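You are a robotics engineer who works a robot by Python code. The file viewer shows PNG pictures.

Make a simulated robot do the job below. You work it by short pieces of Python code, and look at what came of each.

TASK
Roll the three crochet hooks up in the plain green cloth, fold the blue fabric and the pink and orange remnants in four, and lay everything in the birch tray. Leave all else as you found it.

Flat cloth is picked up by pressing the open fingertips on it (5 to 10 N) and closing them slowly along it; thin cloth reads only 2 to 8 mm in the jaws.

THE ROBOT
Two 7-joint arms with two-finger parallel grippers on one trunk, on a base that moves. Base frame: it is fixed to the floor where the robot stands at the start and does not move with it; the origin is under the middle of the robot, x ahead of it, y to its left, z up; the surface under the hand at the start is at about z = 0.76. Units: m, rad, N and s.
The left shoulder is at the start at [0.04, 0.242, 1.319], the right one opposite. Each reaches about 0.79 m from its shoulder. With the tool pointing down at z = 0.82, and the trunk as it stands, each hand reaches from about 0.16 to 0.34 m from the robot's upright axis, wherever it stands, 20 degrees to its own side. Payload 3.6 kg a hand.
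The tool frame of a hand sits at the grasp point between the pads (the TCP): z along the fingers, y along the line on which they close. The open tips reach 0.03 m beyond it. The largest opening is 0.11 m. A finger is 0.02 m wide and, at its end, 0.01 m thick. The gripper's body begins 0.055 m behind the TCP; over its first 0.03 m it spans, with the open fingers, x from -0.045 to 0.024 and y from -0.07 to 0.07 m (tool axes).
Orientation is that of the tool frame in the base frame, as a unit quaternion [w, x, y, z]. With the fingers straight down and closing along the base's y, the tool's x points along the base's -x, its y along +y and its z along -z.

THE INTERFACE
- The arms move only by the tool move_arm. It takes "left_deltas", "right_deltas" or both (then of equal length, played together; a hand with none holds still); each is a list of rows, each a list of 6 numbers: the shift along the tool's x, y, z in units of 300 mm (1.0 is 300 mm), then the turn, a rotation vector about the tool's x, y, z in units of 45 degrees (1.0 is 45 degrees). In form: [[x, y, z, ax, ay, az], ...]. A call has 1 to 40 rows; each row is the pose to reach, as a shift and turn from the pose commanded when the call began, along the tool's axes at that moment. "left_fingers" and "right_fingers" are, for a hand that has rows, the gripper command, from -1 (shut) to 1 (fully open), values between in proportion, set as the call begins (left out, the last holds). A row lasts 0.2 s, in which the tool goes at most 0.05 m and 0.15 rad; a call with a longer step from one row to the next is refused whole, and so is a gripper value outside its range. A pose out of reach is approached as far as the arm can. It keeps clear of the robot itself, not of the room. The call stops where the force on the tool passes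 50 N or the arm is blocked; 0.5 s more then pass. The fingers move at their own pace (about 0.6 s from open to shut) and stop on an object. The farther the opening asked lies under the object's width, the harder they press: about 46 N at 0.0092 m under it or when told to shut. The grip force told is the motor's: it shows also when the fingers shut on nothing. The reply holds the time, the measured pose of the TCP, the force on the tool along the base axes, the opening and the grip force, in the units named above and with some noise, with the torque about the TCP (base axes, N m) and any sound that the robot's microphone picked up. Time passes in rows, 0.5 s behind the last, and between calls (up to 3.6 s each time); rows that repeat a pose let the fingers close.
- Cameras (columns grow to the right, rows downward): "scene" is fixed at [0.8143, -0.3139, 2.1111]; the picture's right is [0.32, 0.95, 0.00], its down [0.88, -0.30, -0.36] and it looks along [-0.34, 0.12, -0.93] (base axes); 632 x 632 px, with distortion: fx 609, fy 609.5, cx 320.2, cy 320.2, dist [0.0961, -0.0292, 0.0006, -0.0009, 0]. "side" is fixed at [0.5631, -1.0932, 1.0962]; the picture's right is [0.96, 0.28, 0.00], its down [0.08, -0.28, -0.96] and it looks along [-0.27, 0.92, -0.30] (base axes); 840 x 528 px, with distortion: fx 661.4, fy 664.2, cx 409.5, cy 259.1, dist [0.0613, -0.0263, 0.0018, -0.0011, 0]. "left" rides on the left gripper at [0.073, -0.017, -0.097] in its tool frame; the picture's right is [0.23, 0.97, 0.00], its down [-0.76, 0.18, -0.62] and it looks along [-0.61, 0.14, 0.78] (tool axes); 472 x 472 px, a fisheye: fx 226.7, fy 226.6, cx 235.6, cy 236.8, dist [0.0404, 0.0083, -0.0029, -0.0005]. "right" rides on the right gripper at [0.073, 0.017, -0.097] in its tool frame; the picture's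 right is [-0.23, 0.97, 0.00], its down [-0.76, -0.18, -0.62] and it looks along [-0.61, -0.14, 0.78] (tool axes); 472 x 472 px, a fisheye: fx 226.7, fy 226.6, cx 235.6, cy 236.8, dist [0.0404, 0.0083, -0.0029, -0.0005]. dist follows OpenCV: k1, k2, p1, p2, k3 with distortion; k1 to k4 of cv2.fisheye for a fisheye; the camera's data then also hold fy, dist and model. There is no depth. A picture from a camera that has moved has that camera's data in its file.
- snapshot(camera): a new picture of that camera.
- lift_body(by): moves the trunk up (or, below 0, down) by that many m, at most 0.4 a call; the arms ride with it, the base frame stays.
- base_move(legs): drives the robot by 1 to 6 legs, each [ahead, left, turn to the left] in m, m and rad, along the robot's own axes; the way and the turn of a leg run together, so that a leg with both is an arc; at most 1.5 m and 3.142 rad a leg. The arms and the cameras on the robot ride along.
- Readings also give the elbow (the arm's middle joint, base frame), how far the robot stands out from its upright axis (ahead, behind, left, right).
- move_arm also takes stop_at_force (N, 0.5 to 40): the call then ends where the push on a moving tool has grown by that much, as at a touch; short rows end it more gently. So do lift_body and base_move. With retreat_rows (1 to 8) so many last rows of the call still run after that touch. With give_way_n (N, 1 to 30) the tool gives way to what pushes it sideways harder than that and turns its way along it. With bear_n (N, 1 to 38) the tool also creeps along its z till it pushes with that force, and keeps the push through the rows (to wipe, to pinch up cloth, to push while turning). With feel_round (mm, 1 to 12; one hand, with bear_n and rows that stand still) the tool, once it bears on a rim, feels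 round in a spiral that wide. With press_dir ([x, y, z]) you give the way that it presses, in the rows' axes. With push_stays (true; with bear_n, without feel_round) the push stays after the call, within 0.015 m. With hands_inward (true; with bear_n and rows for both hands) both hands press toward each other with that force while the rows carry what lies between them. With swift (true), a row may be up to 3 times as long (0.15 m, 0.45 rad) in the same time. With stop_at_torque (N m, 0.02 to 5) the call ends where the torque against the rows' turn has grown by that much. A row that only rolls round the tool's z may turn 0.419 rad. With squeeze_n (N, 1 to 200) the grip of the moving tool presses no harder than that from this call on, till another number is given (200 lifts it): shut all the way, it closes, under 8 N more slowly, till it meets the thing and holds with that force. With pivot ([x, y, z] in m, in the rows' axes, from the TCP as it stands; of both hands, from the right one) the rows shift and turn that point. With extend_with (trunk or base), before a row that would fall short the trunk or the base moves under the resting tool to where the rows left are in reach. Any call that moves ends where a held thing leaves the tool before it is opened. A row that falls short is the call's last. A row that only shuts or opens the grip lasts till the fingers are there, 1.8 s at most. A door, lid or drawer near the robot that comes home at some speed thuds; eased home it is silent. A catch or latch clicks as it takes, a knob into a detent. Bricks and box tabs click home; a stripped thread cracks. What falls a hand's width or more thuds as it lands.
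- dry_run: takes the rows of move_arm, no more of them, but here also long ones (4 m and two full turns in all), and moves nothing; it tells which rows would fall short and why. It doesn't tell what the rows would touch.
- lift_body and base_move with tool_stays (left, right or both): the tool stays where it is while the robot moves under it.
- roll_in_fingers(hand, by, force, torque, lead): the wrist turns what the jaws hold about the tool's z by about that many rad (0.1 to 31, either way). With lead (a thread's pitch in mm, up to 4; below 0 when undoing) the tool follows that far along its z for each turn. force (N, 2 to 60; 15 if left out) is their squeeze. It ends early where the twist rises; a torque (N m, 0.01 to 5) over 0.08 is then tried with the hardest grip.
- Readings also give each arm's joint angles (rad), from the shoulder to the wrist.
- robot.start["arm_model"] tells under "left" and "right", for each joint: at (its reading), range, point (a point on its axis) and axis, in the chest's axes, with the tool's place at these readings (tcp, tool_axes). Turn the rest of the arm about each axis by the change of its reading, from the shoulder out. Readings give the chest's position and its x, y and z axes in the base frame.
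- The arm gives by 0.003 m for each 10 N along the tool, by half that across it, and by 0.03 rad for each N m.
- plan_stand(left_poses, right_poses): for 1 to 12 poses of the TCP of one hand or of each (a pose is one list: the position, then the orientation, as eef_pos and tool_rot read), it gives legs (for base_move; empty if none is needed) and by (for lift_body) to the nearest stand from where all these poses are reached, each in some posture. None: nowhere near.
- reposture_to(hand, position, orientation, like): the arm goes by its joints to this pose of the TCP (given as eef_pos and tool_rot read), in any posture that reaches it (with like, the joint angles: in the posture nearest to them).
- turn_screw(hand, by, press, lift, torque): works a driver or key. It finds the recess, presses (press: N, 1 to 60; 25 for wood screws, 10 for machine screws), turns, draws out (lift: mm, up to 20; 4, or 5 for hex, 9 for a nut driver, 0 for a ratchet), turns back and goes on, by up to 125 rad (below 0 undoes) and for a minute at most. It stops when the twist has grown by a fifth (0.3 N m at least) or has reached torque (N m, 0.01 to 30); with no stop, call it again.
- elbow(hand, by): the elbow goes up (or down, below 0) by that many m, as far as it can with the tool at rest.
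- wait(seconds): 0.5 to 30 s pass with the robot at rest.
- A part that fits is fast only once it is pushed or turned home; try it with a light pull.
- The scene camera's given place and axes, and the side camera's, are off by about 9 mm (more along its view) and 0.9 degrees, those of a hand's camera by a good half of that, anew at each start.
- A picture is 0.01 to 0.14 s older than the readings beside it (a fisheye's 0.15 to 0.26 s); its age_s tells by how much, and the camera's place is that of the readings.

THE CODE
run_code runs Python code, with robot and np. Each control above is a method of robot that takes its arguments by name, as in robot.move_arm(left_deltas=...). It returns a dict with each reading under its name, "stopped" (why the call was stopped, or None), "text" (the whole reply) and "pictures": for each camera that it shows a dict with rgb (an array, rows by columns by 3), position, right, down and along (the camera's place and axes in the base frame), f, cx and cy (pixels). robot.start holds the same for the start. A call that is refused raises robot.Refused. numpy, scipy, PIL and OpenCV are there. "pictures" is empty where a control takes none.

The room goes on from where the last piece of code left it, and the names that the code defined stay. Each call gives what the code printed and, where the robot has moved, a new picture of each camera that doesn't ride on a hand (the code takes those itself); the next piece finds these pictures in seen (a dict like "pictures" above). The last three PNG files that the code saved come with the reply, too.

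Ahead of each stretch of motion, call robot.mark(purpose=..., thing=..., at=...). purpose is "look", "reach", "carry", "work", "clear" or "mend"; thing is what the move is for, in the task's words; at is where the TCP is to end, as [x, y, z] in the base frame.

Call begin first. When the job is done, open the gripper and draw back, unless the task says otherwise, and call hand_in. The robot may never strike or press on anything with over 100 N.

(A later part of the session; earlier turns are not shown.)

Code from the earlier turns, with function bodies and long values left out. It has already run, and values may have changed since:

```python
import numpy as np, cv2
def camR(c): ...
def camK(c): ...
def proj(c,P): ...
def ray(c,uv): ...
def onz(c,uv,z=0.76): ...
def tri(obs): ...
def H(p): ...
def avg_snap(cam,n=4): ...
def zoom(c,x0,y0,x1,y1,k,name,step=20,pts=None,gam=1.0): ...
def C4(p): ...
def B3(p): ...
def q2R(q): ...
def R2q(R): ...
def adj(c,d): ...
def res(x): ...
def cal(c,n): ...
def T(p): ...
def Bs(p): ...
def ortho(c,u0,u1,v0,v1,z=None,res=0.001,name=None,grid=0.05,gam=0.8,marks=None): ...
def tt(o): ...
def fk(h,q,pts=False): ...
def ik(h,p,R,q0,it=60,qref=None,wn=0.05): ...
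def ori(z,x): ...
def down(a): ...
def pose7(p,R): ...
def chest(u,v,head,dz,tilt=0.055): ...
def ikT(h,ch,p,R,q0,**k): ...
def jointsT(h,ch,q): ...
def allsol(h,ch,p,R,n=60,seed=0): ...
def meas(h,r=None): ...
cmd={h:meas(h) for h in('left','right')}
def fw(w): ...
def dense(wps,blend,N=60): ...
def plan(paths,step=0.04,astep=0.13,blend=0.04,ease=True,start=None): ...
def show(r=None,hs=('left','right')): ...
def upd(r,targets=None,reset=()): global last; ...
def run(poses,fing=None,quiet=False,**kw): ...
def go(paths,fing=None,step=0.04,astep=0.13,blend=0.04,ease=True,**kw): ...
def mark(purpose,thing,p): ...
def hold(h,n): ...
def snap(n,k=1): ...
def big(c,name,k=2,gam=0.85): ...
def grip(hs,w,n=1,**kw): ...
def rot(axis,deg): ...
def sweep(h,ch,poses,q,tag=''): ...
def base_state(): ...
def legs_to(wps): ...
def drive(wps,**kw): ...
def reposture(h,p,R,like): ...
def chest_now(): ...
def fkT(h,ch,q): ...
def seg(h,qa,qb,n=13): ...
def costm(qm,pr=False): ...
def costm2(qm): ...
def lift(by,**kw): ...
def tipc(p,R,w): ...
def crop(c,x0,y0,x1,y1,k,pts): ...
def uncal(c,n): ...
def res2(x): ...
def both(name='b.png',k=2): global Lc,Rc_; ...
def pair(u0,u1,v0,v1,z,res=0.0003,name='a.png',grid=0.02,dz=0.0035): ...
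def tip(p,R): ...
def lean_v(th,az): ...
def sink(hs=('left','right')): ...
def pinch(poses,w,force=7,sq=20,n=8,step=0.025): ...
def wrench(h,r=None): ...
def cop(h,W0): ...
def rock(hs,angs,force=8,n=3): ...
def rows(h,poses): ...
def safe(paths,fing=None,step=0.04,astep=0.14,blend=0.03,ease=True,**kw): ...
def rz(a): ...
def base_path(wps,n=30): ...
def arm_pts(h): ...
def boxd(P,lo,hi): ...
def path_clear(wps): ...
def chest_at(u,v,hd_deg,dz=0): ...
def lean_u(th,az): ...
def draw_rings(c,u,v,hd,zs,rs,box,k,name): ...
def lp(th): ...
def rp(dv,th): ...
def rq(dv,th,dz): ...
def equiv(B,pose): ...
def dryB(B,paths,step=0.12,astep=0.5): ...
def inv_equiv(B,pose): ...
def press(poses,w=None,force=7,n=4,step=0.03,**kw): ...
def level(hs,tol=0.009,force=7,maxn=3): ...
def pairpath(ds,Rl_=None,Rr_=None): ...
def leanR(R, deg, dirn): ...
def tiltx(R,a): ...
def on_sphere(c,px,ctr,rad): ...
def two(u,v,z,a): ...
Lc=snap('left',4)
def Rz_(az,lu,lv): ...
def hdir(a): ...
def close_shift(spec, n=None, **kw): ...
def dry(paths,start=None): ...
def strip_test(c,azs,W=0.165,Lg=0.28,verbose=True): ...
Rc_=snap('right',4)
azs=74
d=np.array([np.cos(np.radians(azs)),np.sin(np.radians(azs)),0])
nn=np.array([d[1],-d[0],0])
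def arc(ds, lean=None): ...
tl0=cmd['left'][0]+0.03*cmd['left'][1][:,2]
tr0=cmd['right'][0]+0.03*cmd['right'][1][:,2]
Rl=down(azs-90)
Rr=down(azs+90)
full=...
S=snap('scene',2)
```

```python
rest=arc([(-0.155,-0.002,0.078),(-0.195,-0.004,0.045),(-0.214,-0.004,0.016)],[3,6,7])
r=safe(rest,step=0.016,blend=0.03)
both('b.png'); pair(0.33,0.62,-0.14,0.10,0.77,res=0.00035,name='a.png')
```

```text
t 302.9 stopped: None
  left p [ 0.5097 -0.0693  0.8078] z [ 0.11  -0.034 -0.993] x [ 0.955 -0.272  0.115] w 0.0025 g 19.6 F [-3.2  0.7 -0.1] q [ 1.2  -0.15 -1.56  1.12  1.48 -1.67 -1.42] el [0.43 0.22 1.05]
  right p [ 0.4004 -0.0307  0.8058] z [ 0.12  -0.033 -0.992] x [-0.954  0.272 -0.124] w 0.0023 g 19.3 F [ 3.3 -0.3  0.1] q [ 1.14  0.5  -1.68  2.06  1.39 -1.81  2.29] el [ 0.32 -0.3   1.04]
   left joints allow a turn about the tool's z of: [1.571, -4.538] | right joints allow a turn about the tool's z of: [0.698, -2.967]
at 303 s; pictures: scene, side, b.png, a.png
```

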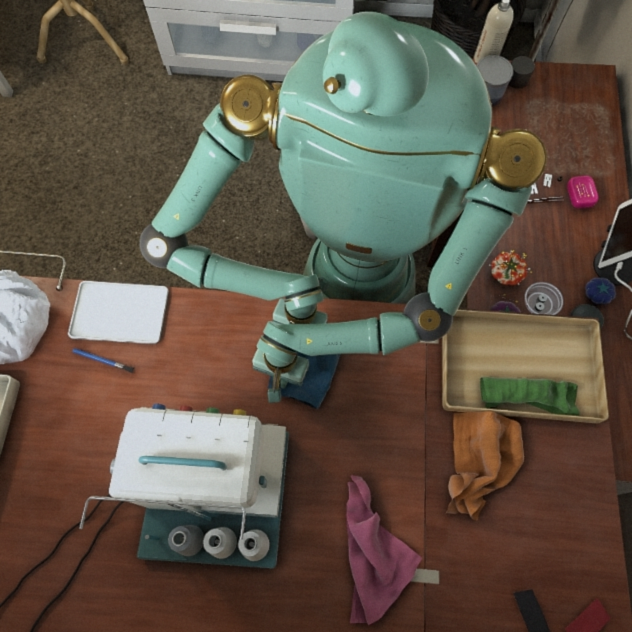

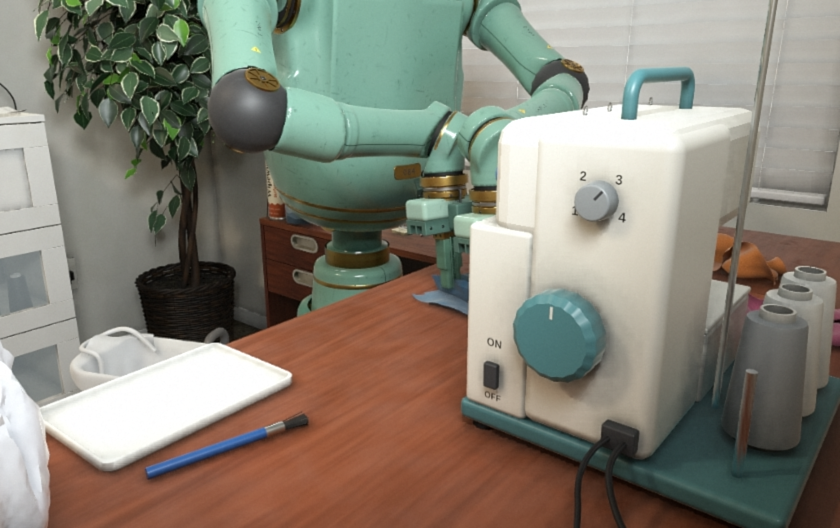

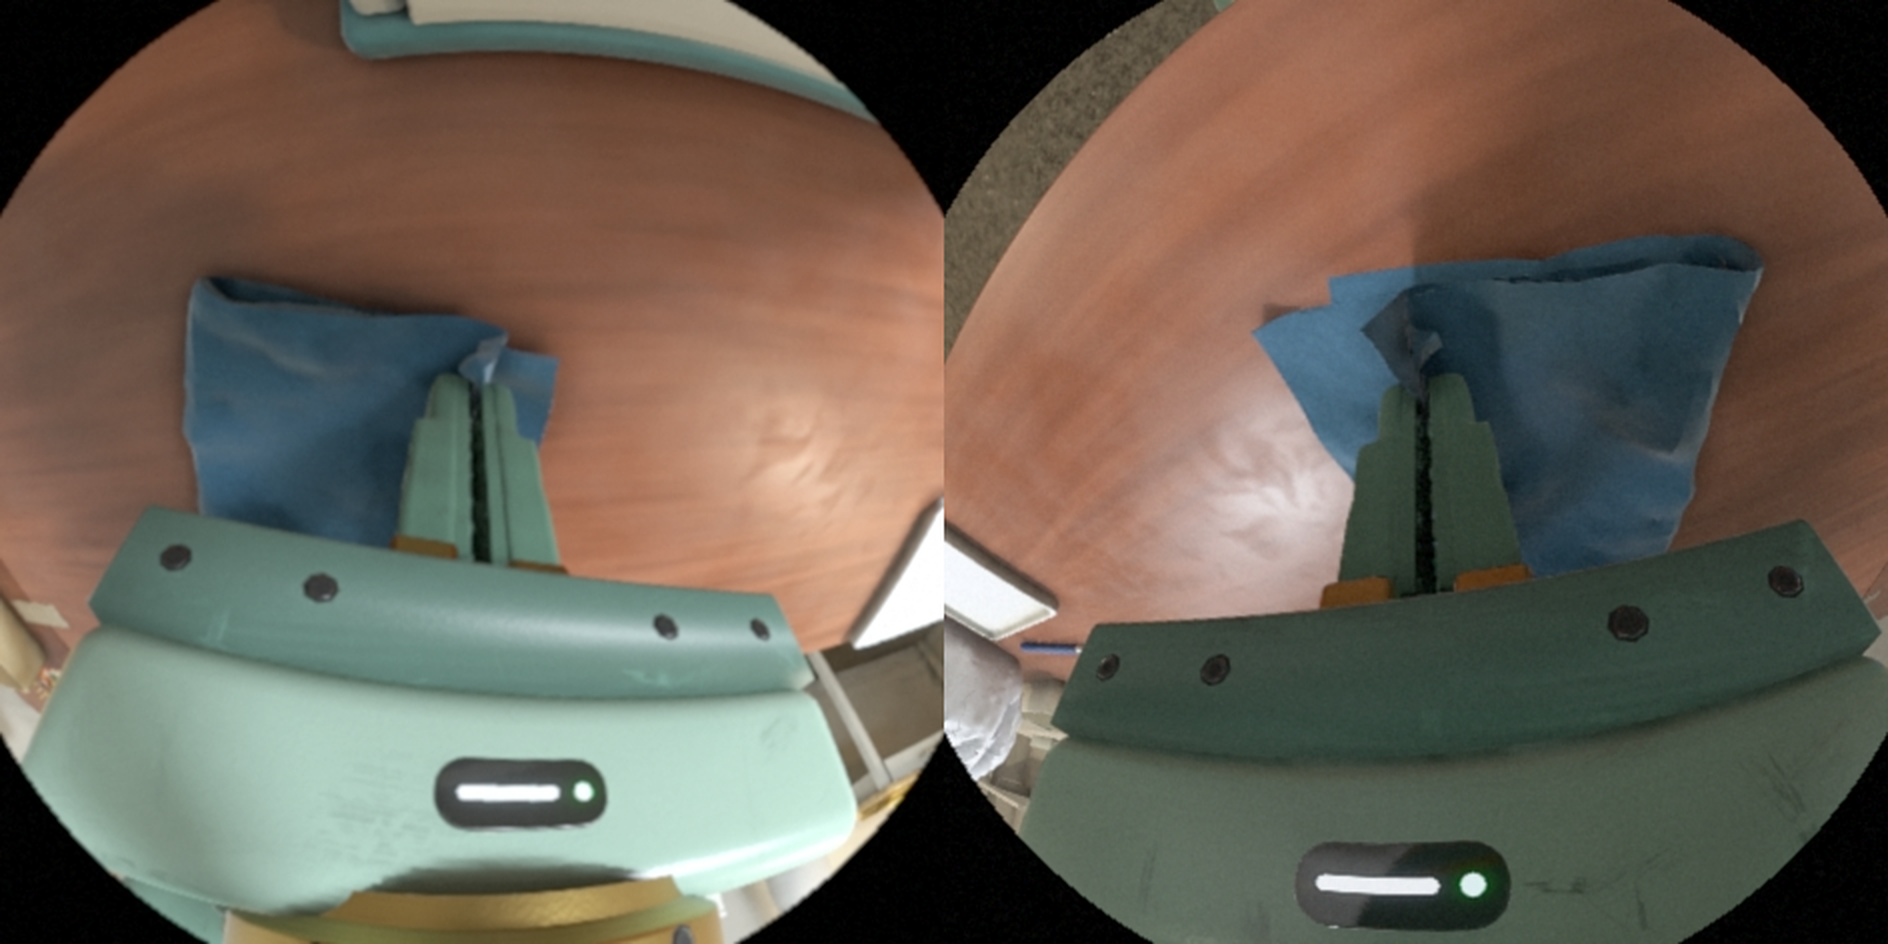

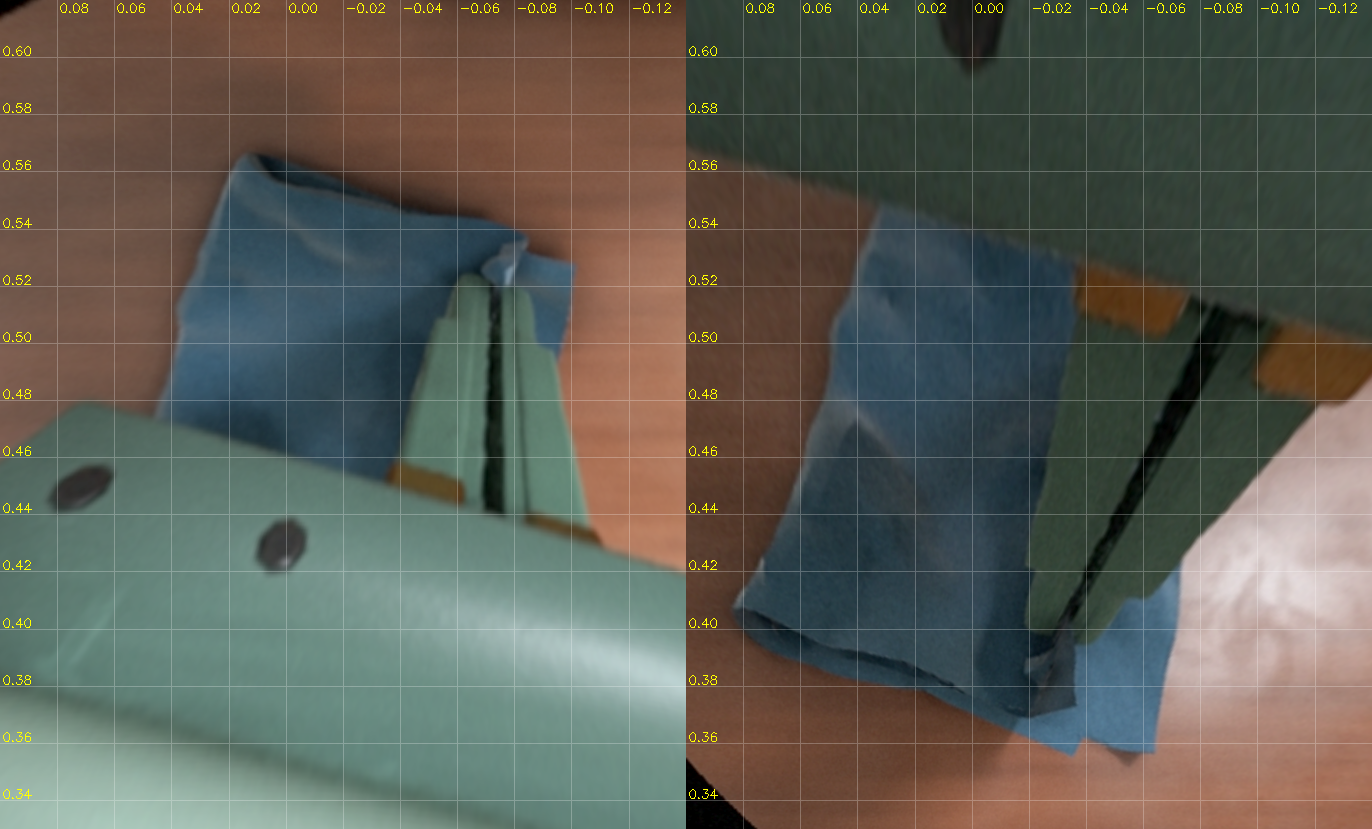

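```python
mark('clear','blue fabric',cmd['left'][0]-0.04*d+[0,0,0.06])
rel=arc([(-0.218,-0.004,0.014),(-0.230,-0.004,0.012),(-0.255,-0.004,0.013),(-0.262,-0.008,0.03),(-0.262,-0.02,0.07)],[7]*5)
r=safe(rel,{'left':0.03,'right':0.03},step=0.009,blend=0.006)
both('b.png'); pair(0.33,0.62,-0.14,0.10,0.77,res=0.00035,name='a.png')
```

```text
t 306.0 stopped: None
  left p [ 0.4816 -0.1102  0.8622] z [ 0.112 -0.033 -0.993] x [ 0.955 -0.272  0.117] w 0.0306 g 0.1 F [-0.2 -0.1  0. ] q [ 1.27 -0.26 -1.51  1.12  1.58 -1.82 -1.28] el [0.43 0.18 1.07]
  right p [ 0.3709 -0.072   0.8598] z [ 0.12  -0.033 -0.992] x [-0.954  0.272 -0.124] w 0.0304 g 0.0 F [0.6 0.3 0.1] q [ 1.24  0.68 -1.67  2.31  1.52 -1.89  2.37] el [ 0.3  -0.35  1.07]
   left joints allow a turn about the tool's z of: [1.571, -4.189] | right joints allow a turn about the tool's z of: [0.524, -2.967]
at 306 s; pictures: scene, side, b.png, a.png
```

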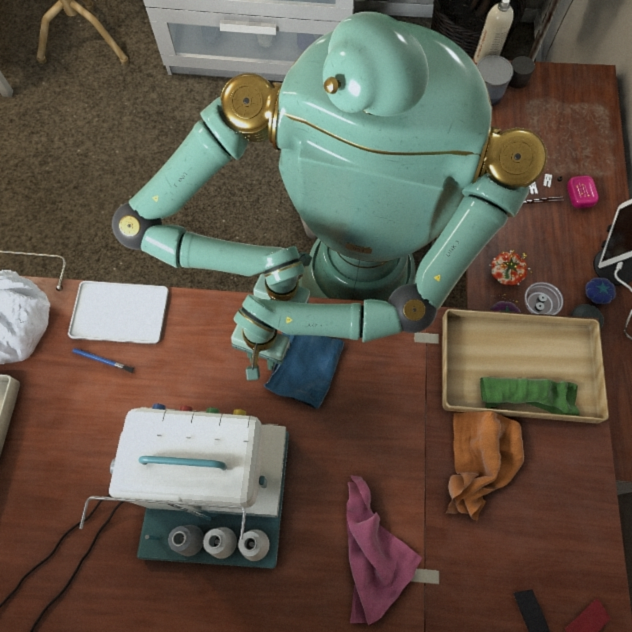

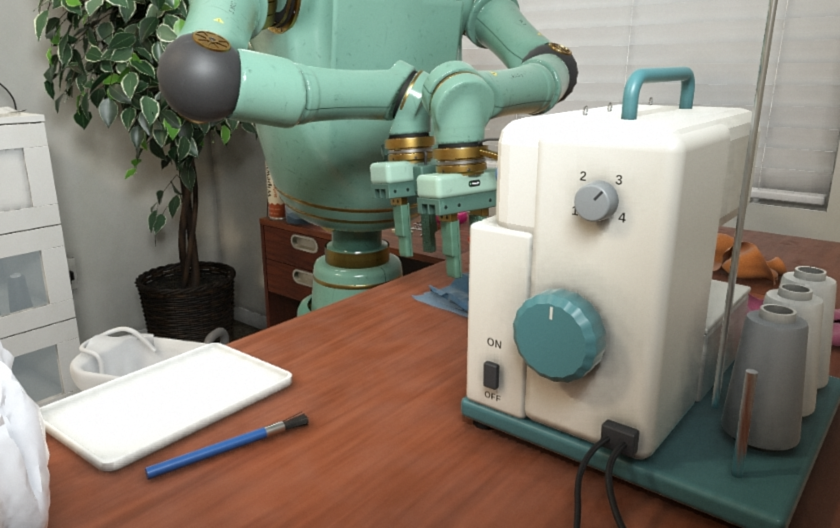

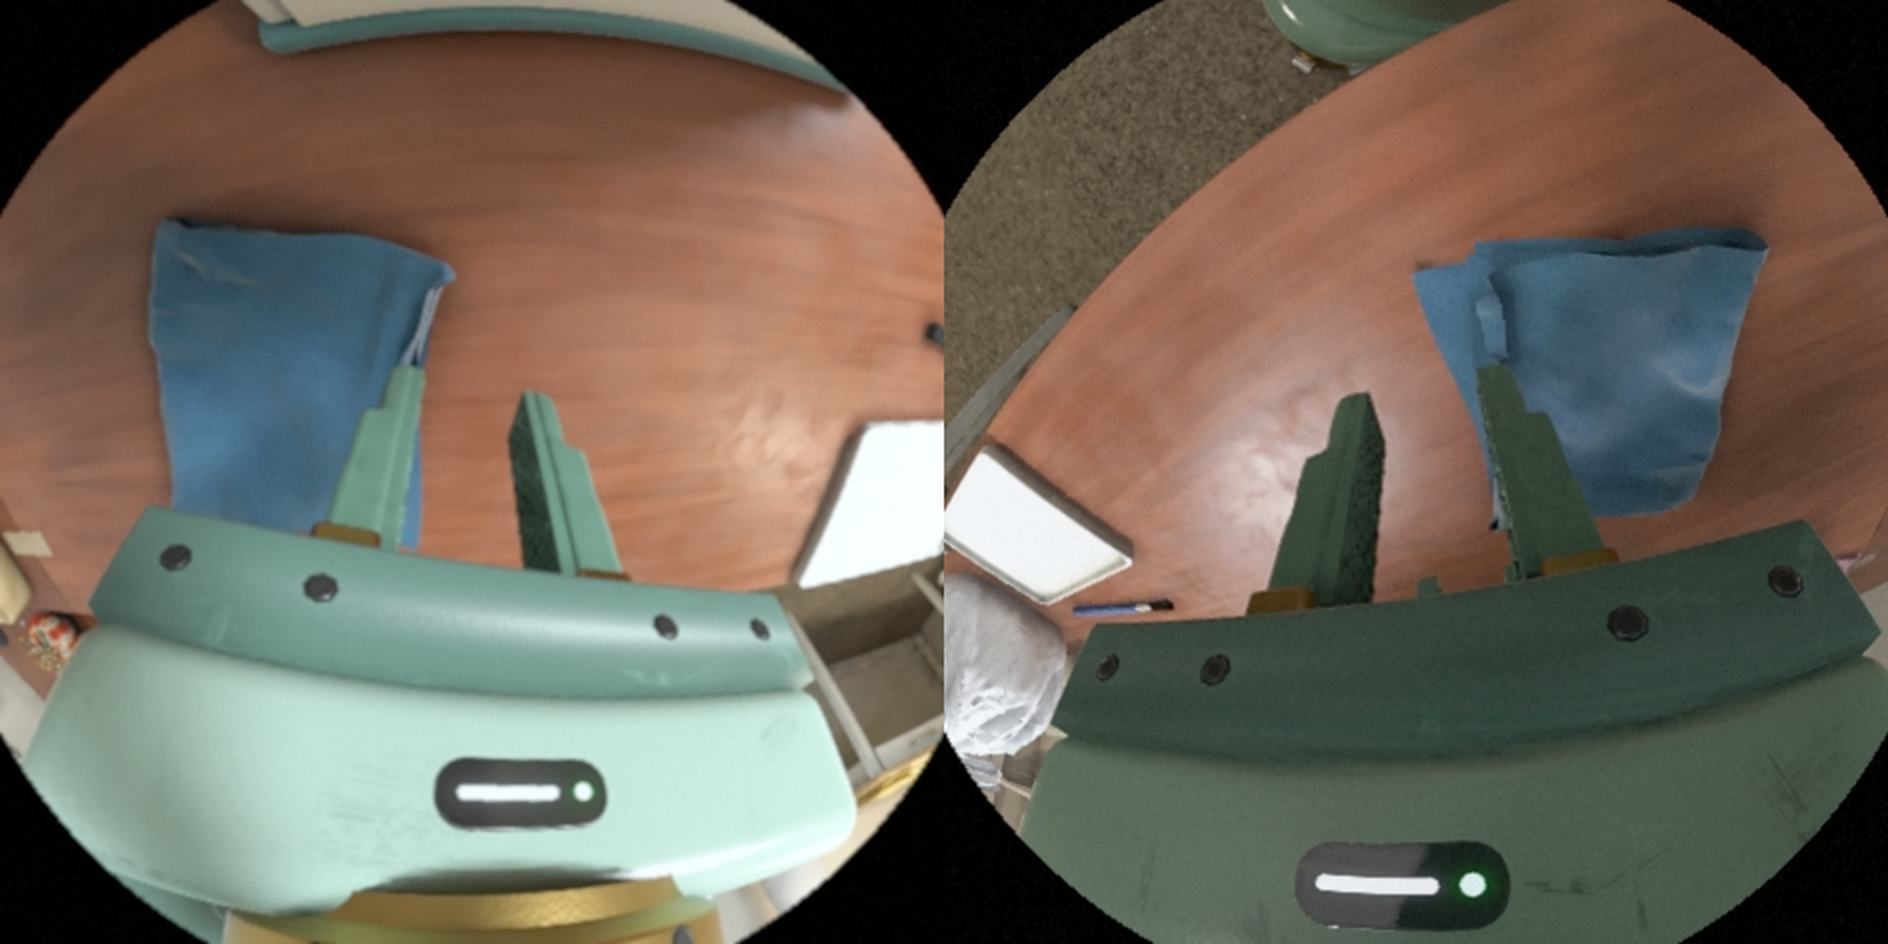

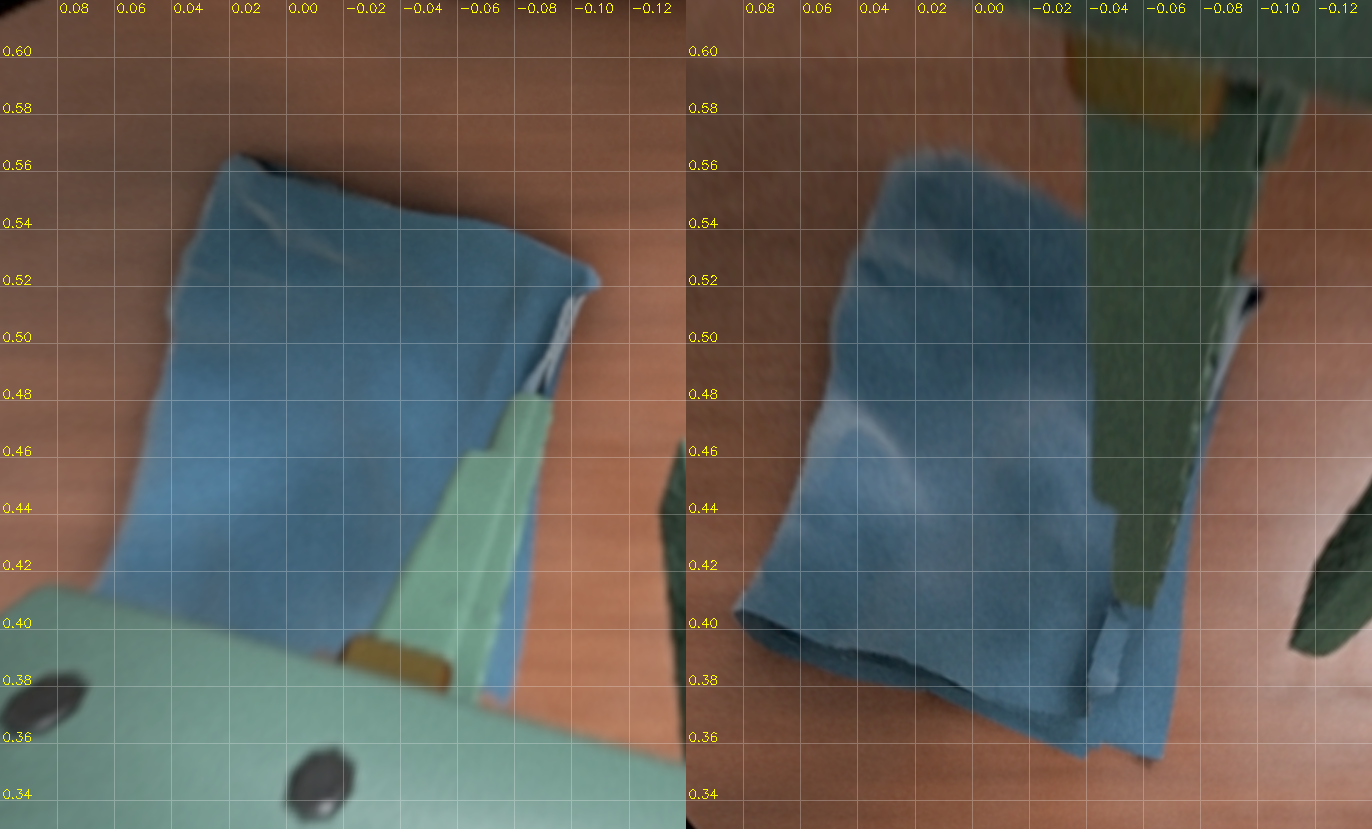

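```python
Rc_=snap('right',4); zoom(Rc_,220,100,430,280,6,'a.png',gam=0.75)
S=snap('scene',3); ortho(S,0.26,0.80,-0.16,0.68,z=0.767,res=0.0007,name='b.png')
```

```text
at 306 s; pictures: a.png, b.png
```

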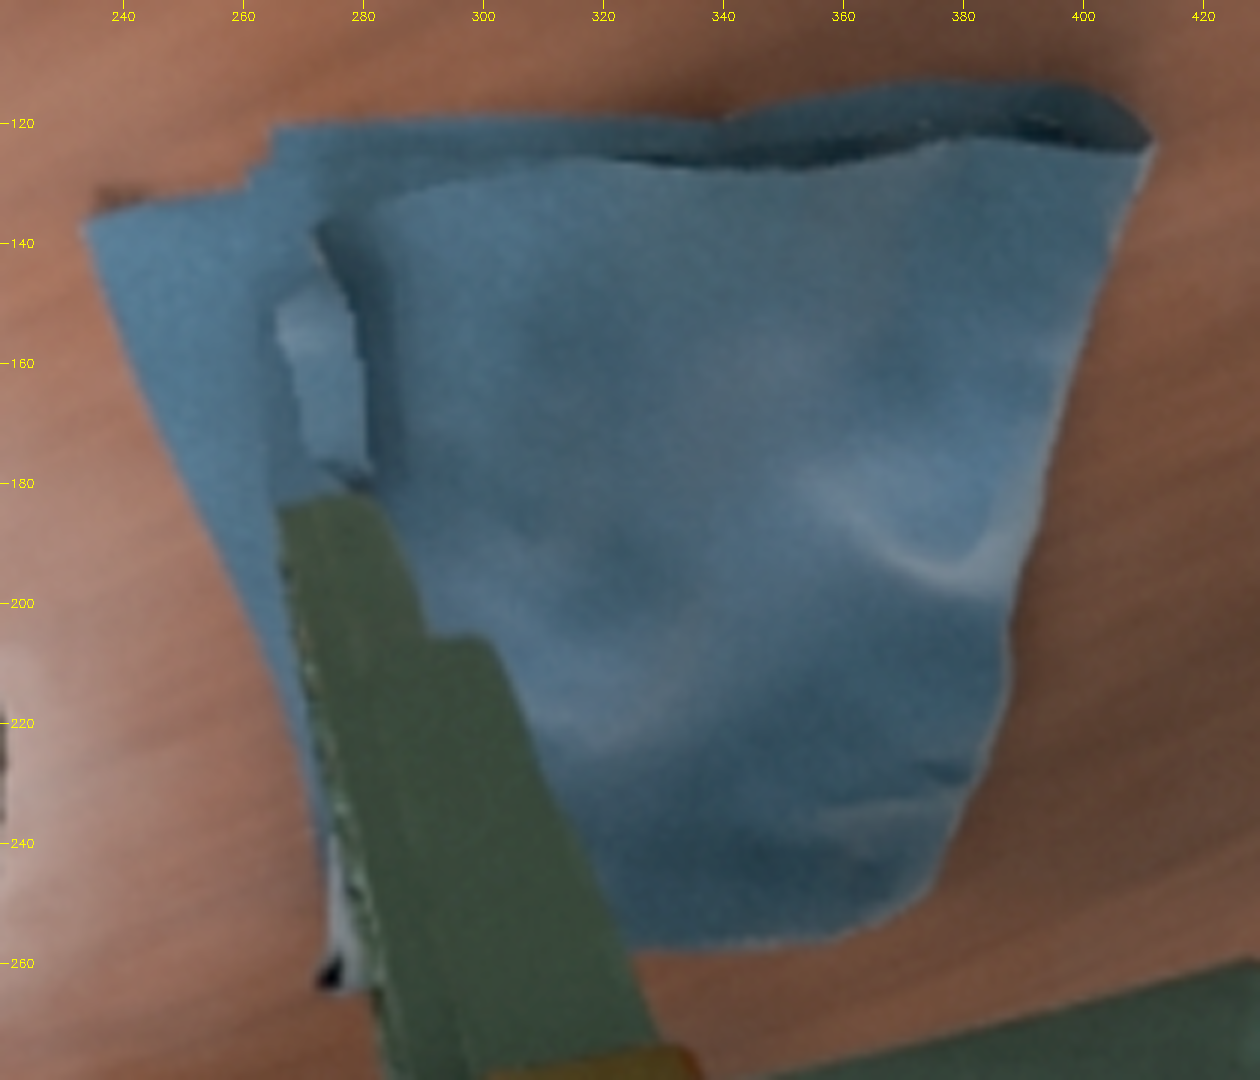

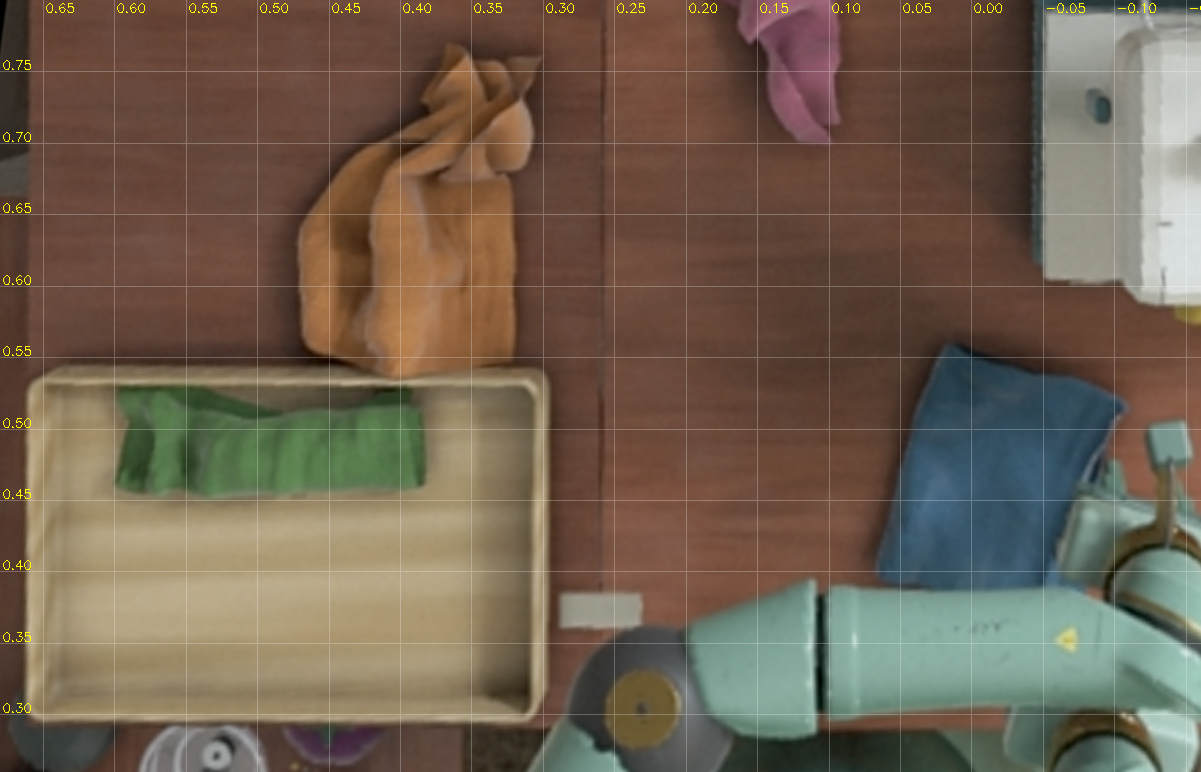

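```python
azs=73; d=np.array([np.cos(np.radians(azs)),np.sin(np.radians(azs)),0]); nn=np.array([d[1],-d[0],0])
E=np.array([0.487,0.045,0]); Rl=down(azs-90)
p=E-0.005*d+[0,0,0.799]
mark('reach','blue fabric',p)
r=safe({'left':[(p+[0,-0.01,0.045],Rl),(p,Rl)]},{'left':0.046},step=0.03,blend=0.025)
Lc=snap('left',2); zoom(Lc,100,80,400,330,4,'a.png',gam=0.8); ortho(Lc,0.38,0.60,-0.08,0.14,z=0.772,res=0.0003,grid=0.02,name='b.png')
```

```text
t 308.0 stopped: None
  left p [0.4857 0.0406 0.7988] z [-0.002  0.002 -1.   ] x [ 0.957 -0.289 -0.003] w 0.0455 g 0.1 F [-0.4 -0.2  0.2] q [ 1.14  0.2  -1.54  1.55  1.58 -1.79 -1.34] el [0.45 0.32 1.03]
   left joints allow a turn about the tool's z of: [1.571, -4.363]
at 308 s; pictures: scene, side, a.png, b.png
```

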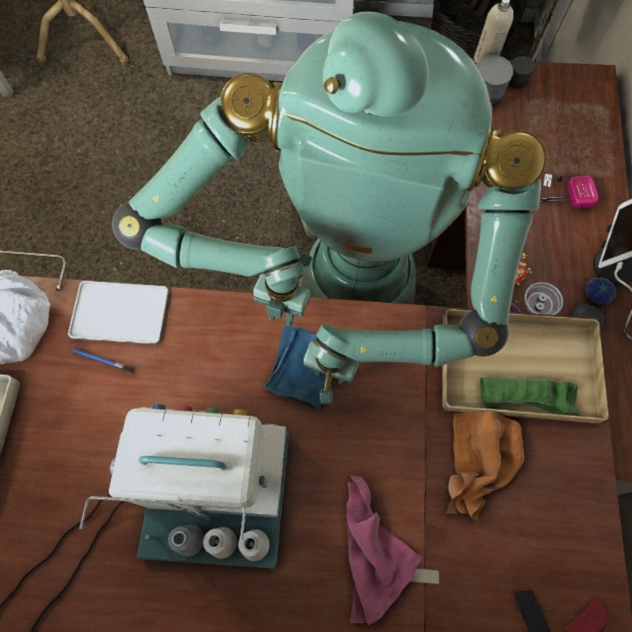

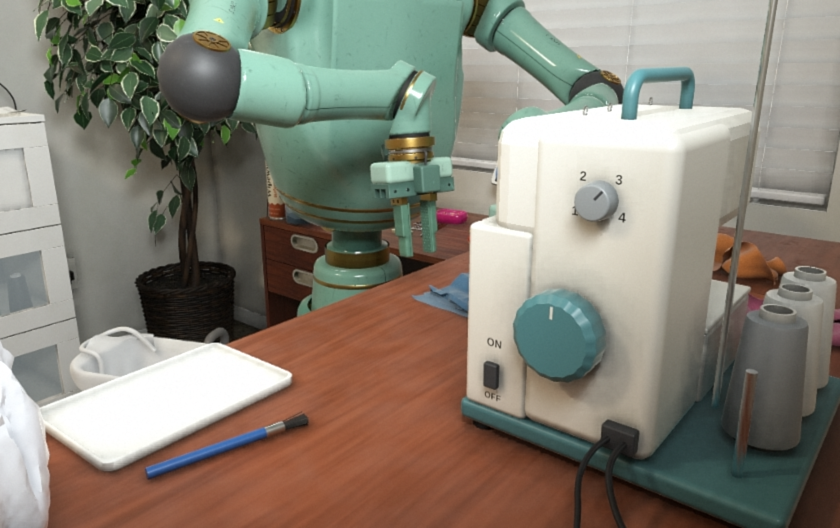

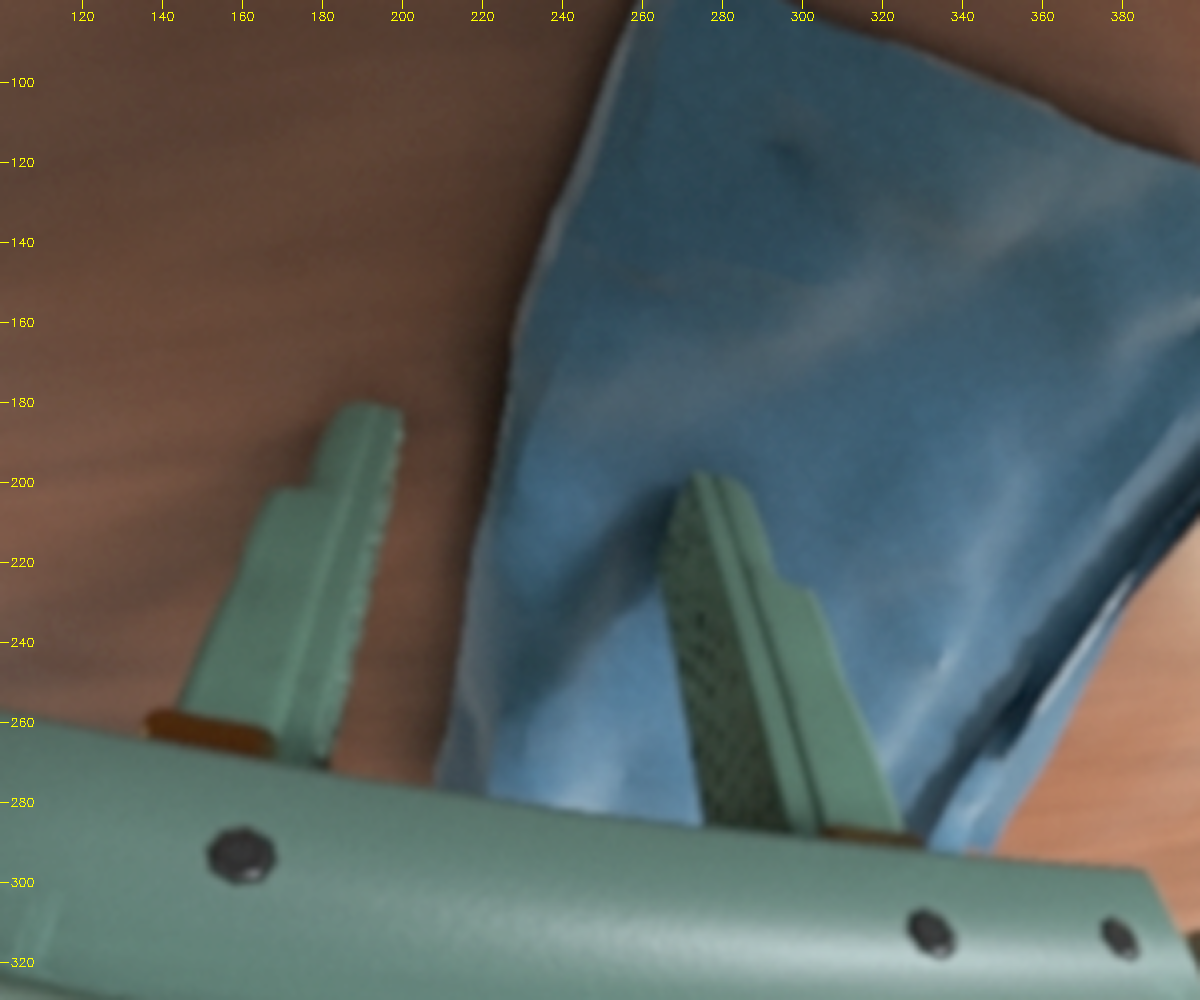

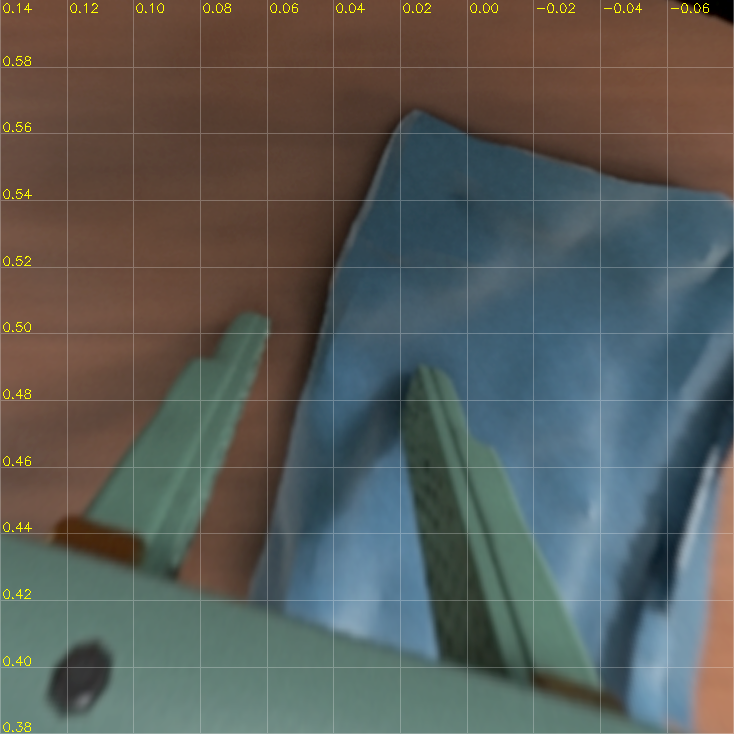

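```python
r=close_shift({'left':(-0.019*d+np.array([0,0,-0.002]),0.046)},squeeze_n=20)
Lc=snap('left',2); zoom(Lc,100,40,400,330,3,'a.png',gam=0.8)
```

```text
t 311.2 stopped: None
  left p [0.48   0.0218 0.7977] z [ 0.    -0.004 -1.   ] x [ 0.955 -0.295  0.001] w 0.0039 g 20.3 F [-0.2  0.2  3.1] q [ 1.14  0.15 -1.54  1.51  1.57 -1.78 -1.33] el [0.45 0.31 1.03]
   left joints allow a turn about the tool's z of: [1.571, -4.363]
at 311 s; pictures: scene, side, a.png
```

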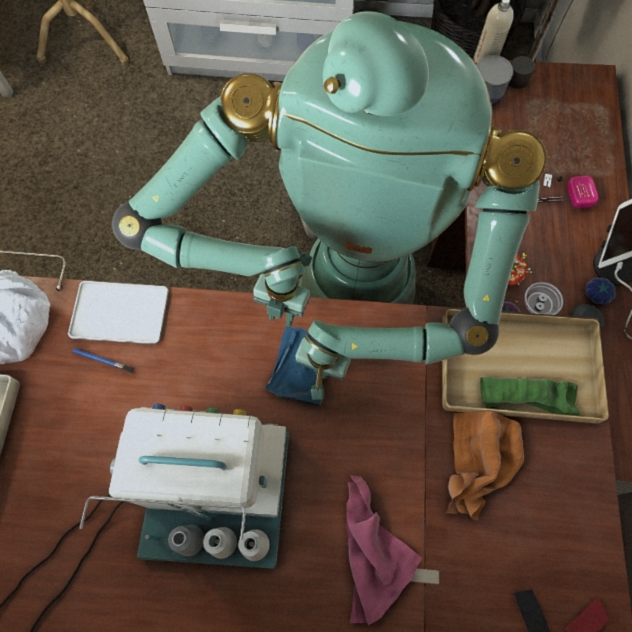

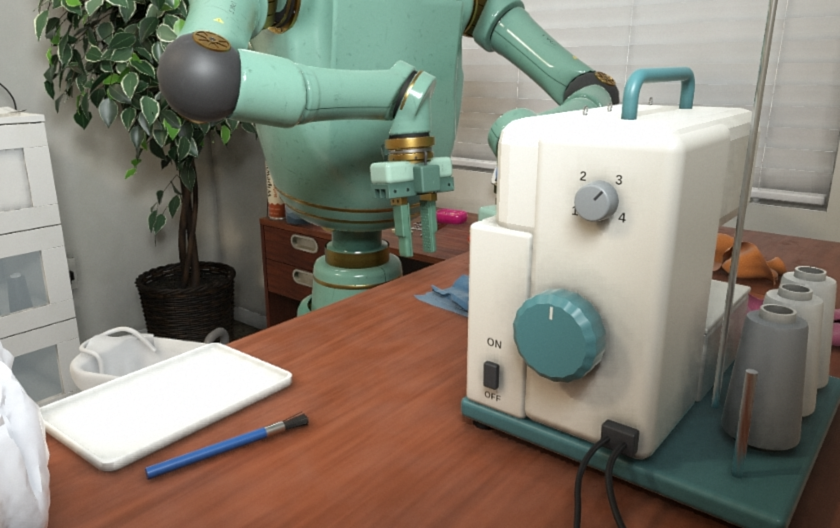

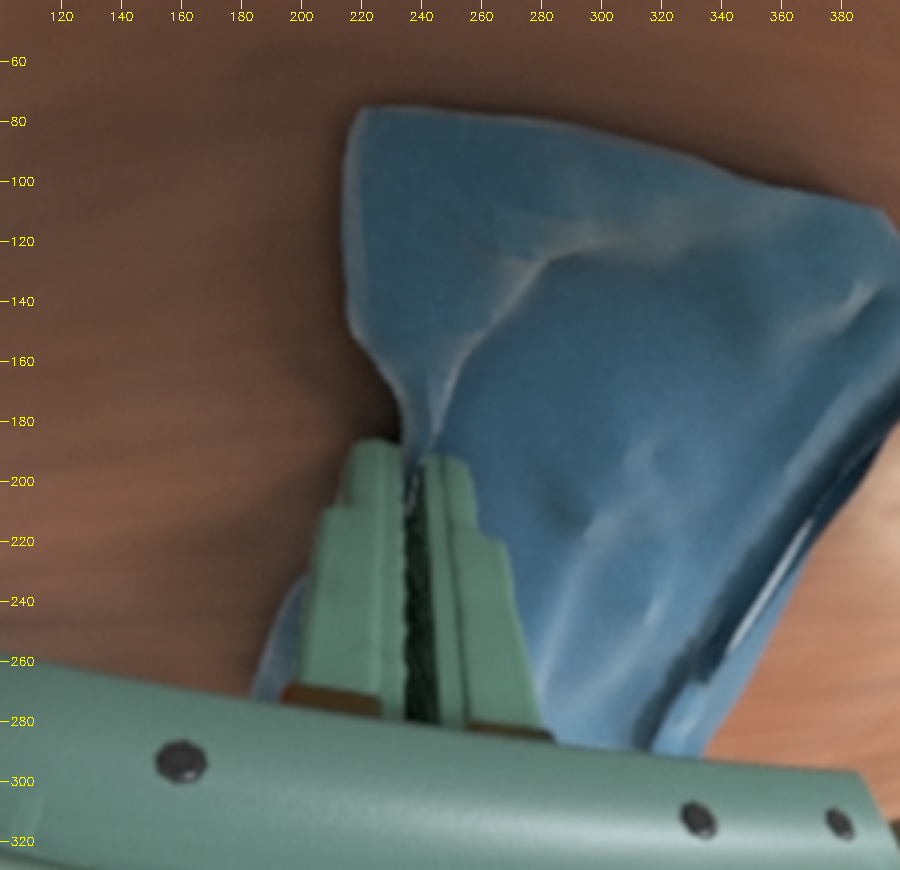

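```python
V=np.array([0,1.0,0])
mark('carry','blue fabric',[0.408,0.59,0.805])
Rc1=leanR(down(-10),10,V); Rc2=leanR(down(0),20,V)
r=safe({'left':[tip([0.478,0.05,0.795],leanR(down(-15),4,V)),tip([0.43,0.14,0.835],Rc1),tip([0.41,0.19,0.846],Rc2),tip([0.408,0.255,0.848],Rc2)]},step=0.025,blend=0.04)
Lc=snap('left',2); zoom(Lc,0,0,472,330,2,'a.png',gam=0.8); S=snap('scene',2); ortho(S,0.26,0.62,0.0,0.68,z=0.79,res=0.0007,name='b.png')
```

```text
t 314.2 stopped: None
  left p [0.4089 0.2657 0.876 ] z [-0.003 -0.344 -0.939] x [ 1.    -0.006 -0.001] w 0.0039 g 21.1 F [-0.5 -0.1  1. ] q [ 0.93  1.25 -1.34  2.44  1.45 -1.27 -1.44] el [0.33 0.6  1.11]
   left joints allow a turn about the tool's z of: [1.571, -4.363]
at 314 s; pictures: scene, side, a.png, b.png
```

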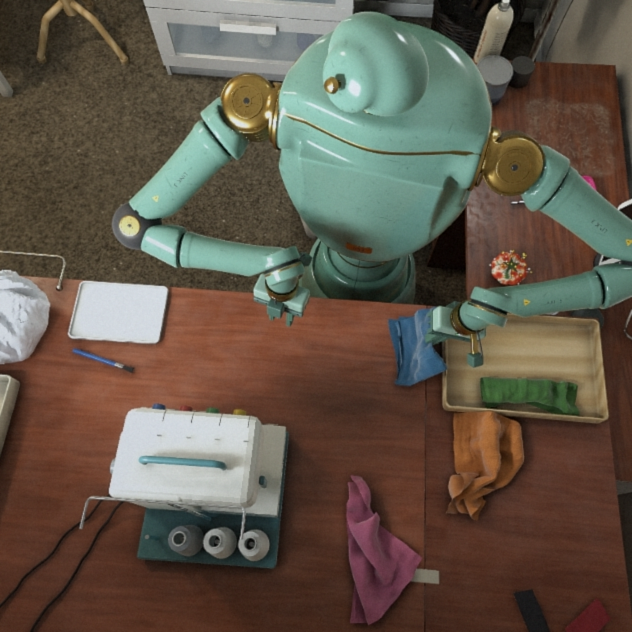

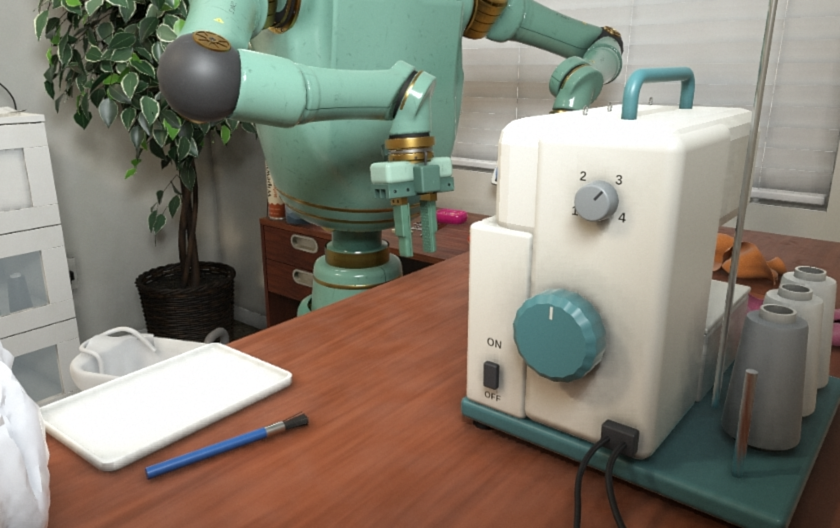

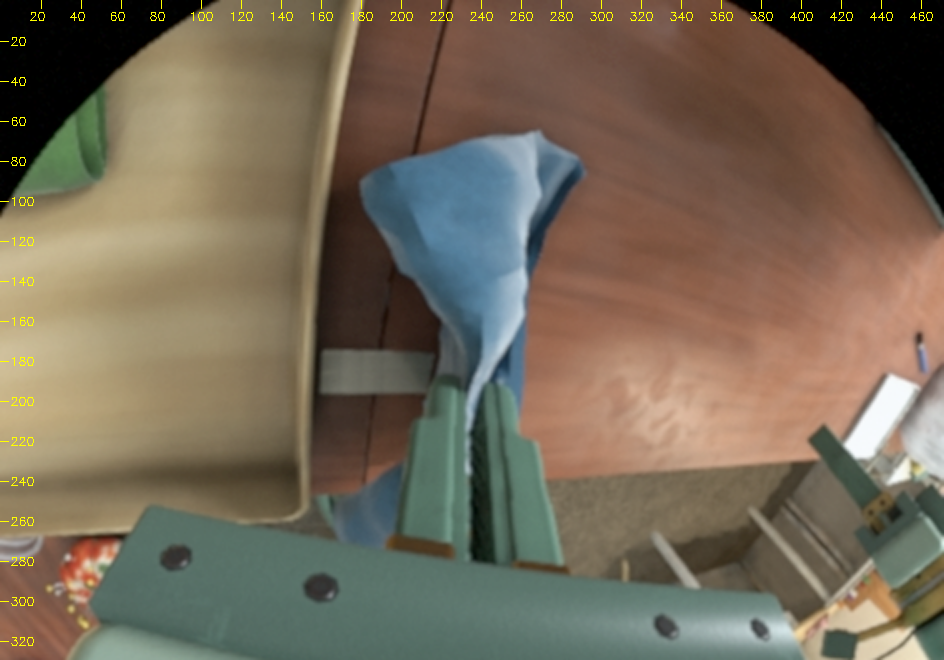

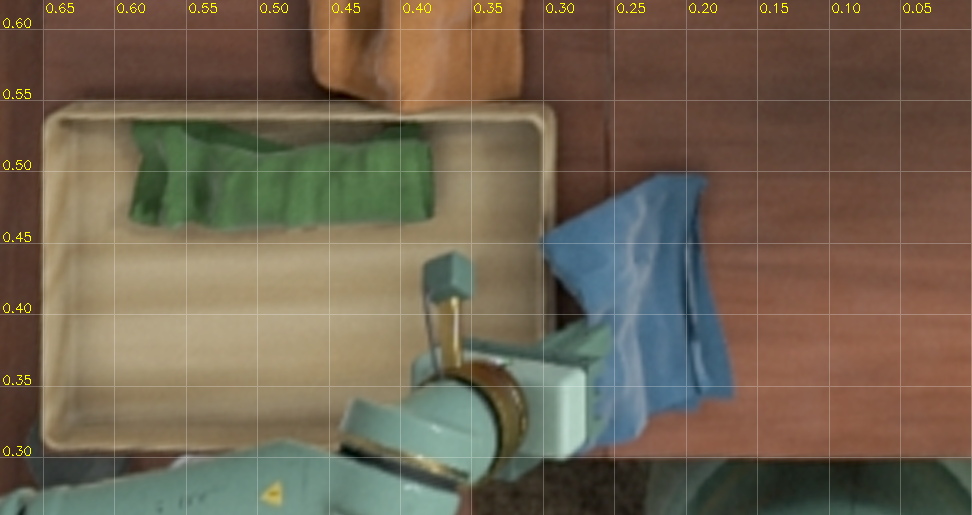

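```python
r=safe({'left':[tip([0.408,0.34,0.848],Rc2),tip([0.410,0.44,0.845],Rc2),tip([0.410,0.52,0.825],Rc2)]},step=0.025,blend=0.04)
Lc=snap('left',2); zoom(Lc,0,0,472,330,2,'a.png',gam=0.8); S=snap('scene',2); ortho(S,0.26,0.62,0.2,0.70,z=0.775,res=0.0005,name='b.png')
```

```text
t 317.1 stopped: None
  left p [0.4105 0.5308 0.8529] z [-0.003 -0.342 -0.94 ] x [ 1.    -0.006 -0.001] w 0.0039 g 20.7 F [-0.5  0.1  1.1] q [ 0.82  1.82 -1.46  1.98  2.16 -0.84 -2.9 ] el [0.21 0.65 1.24]
   left joints allow a turn about the tool's z of: [0.175, -6.283]
at 317 s; pictures: scene, side, a.png, b.png
```

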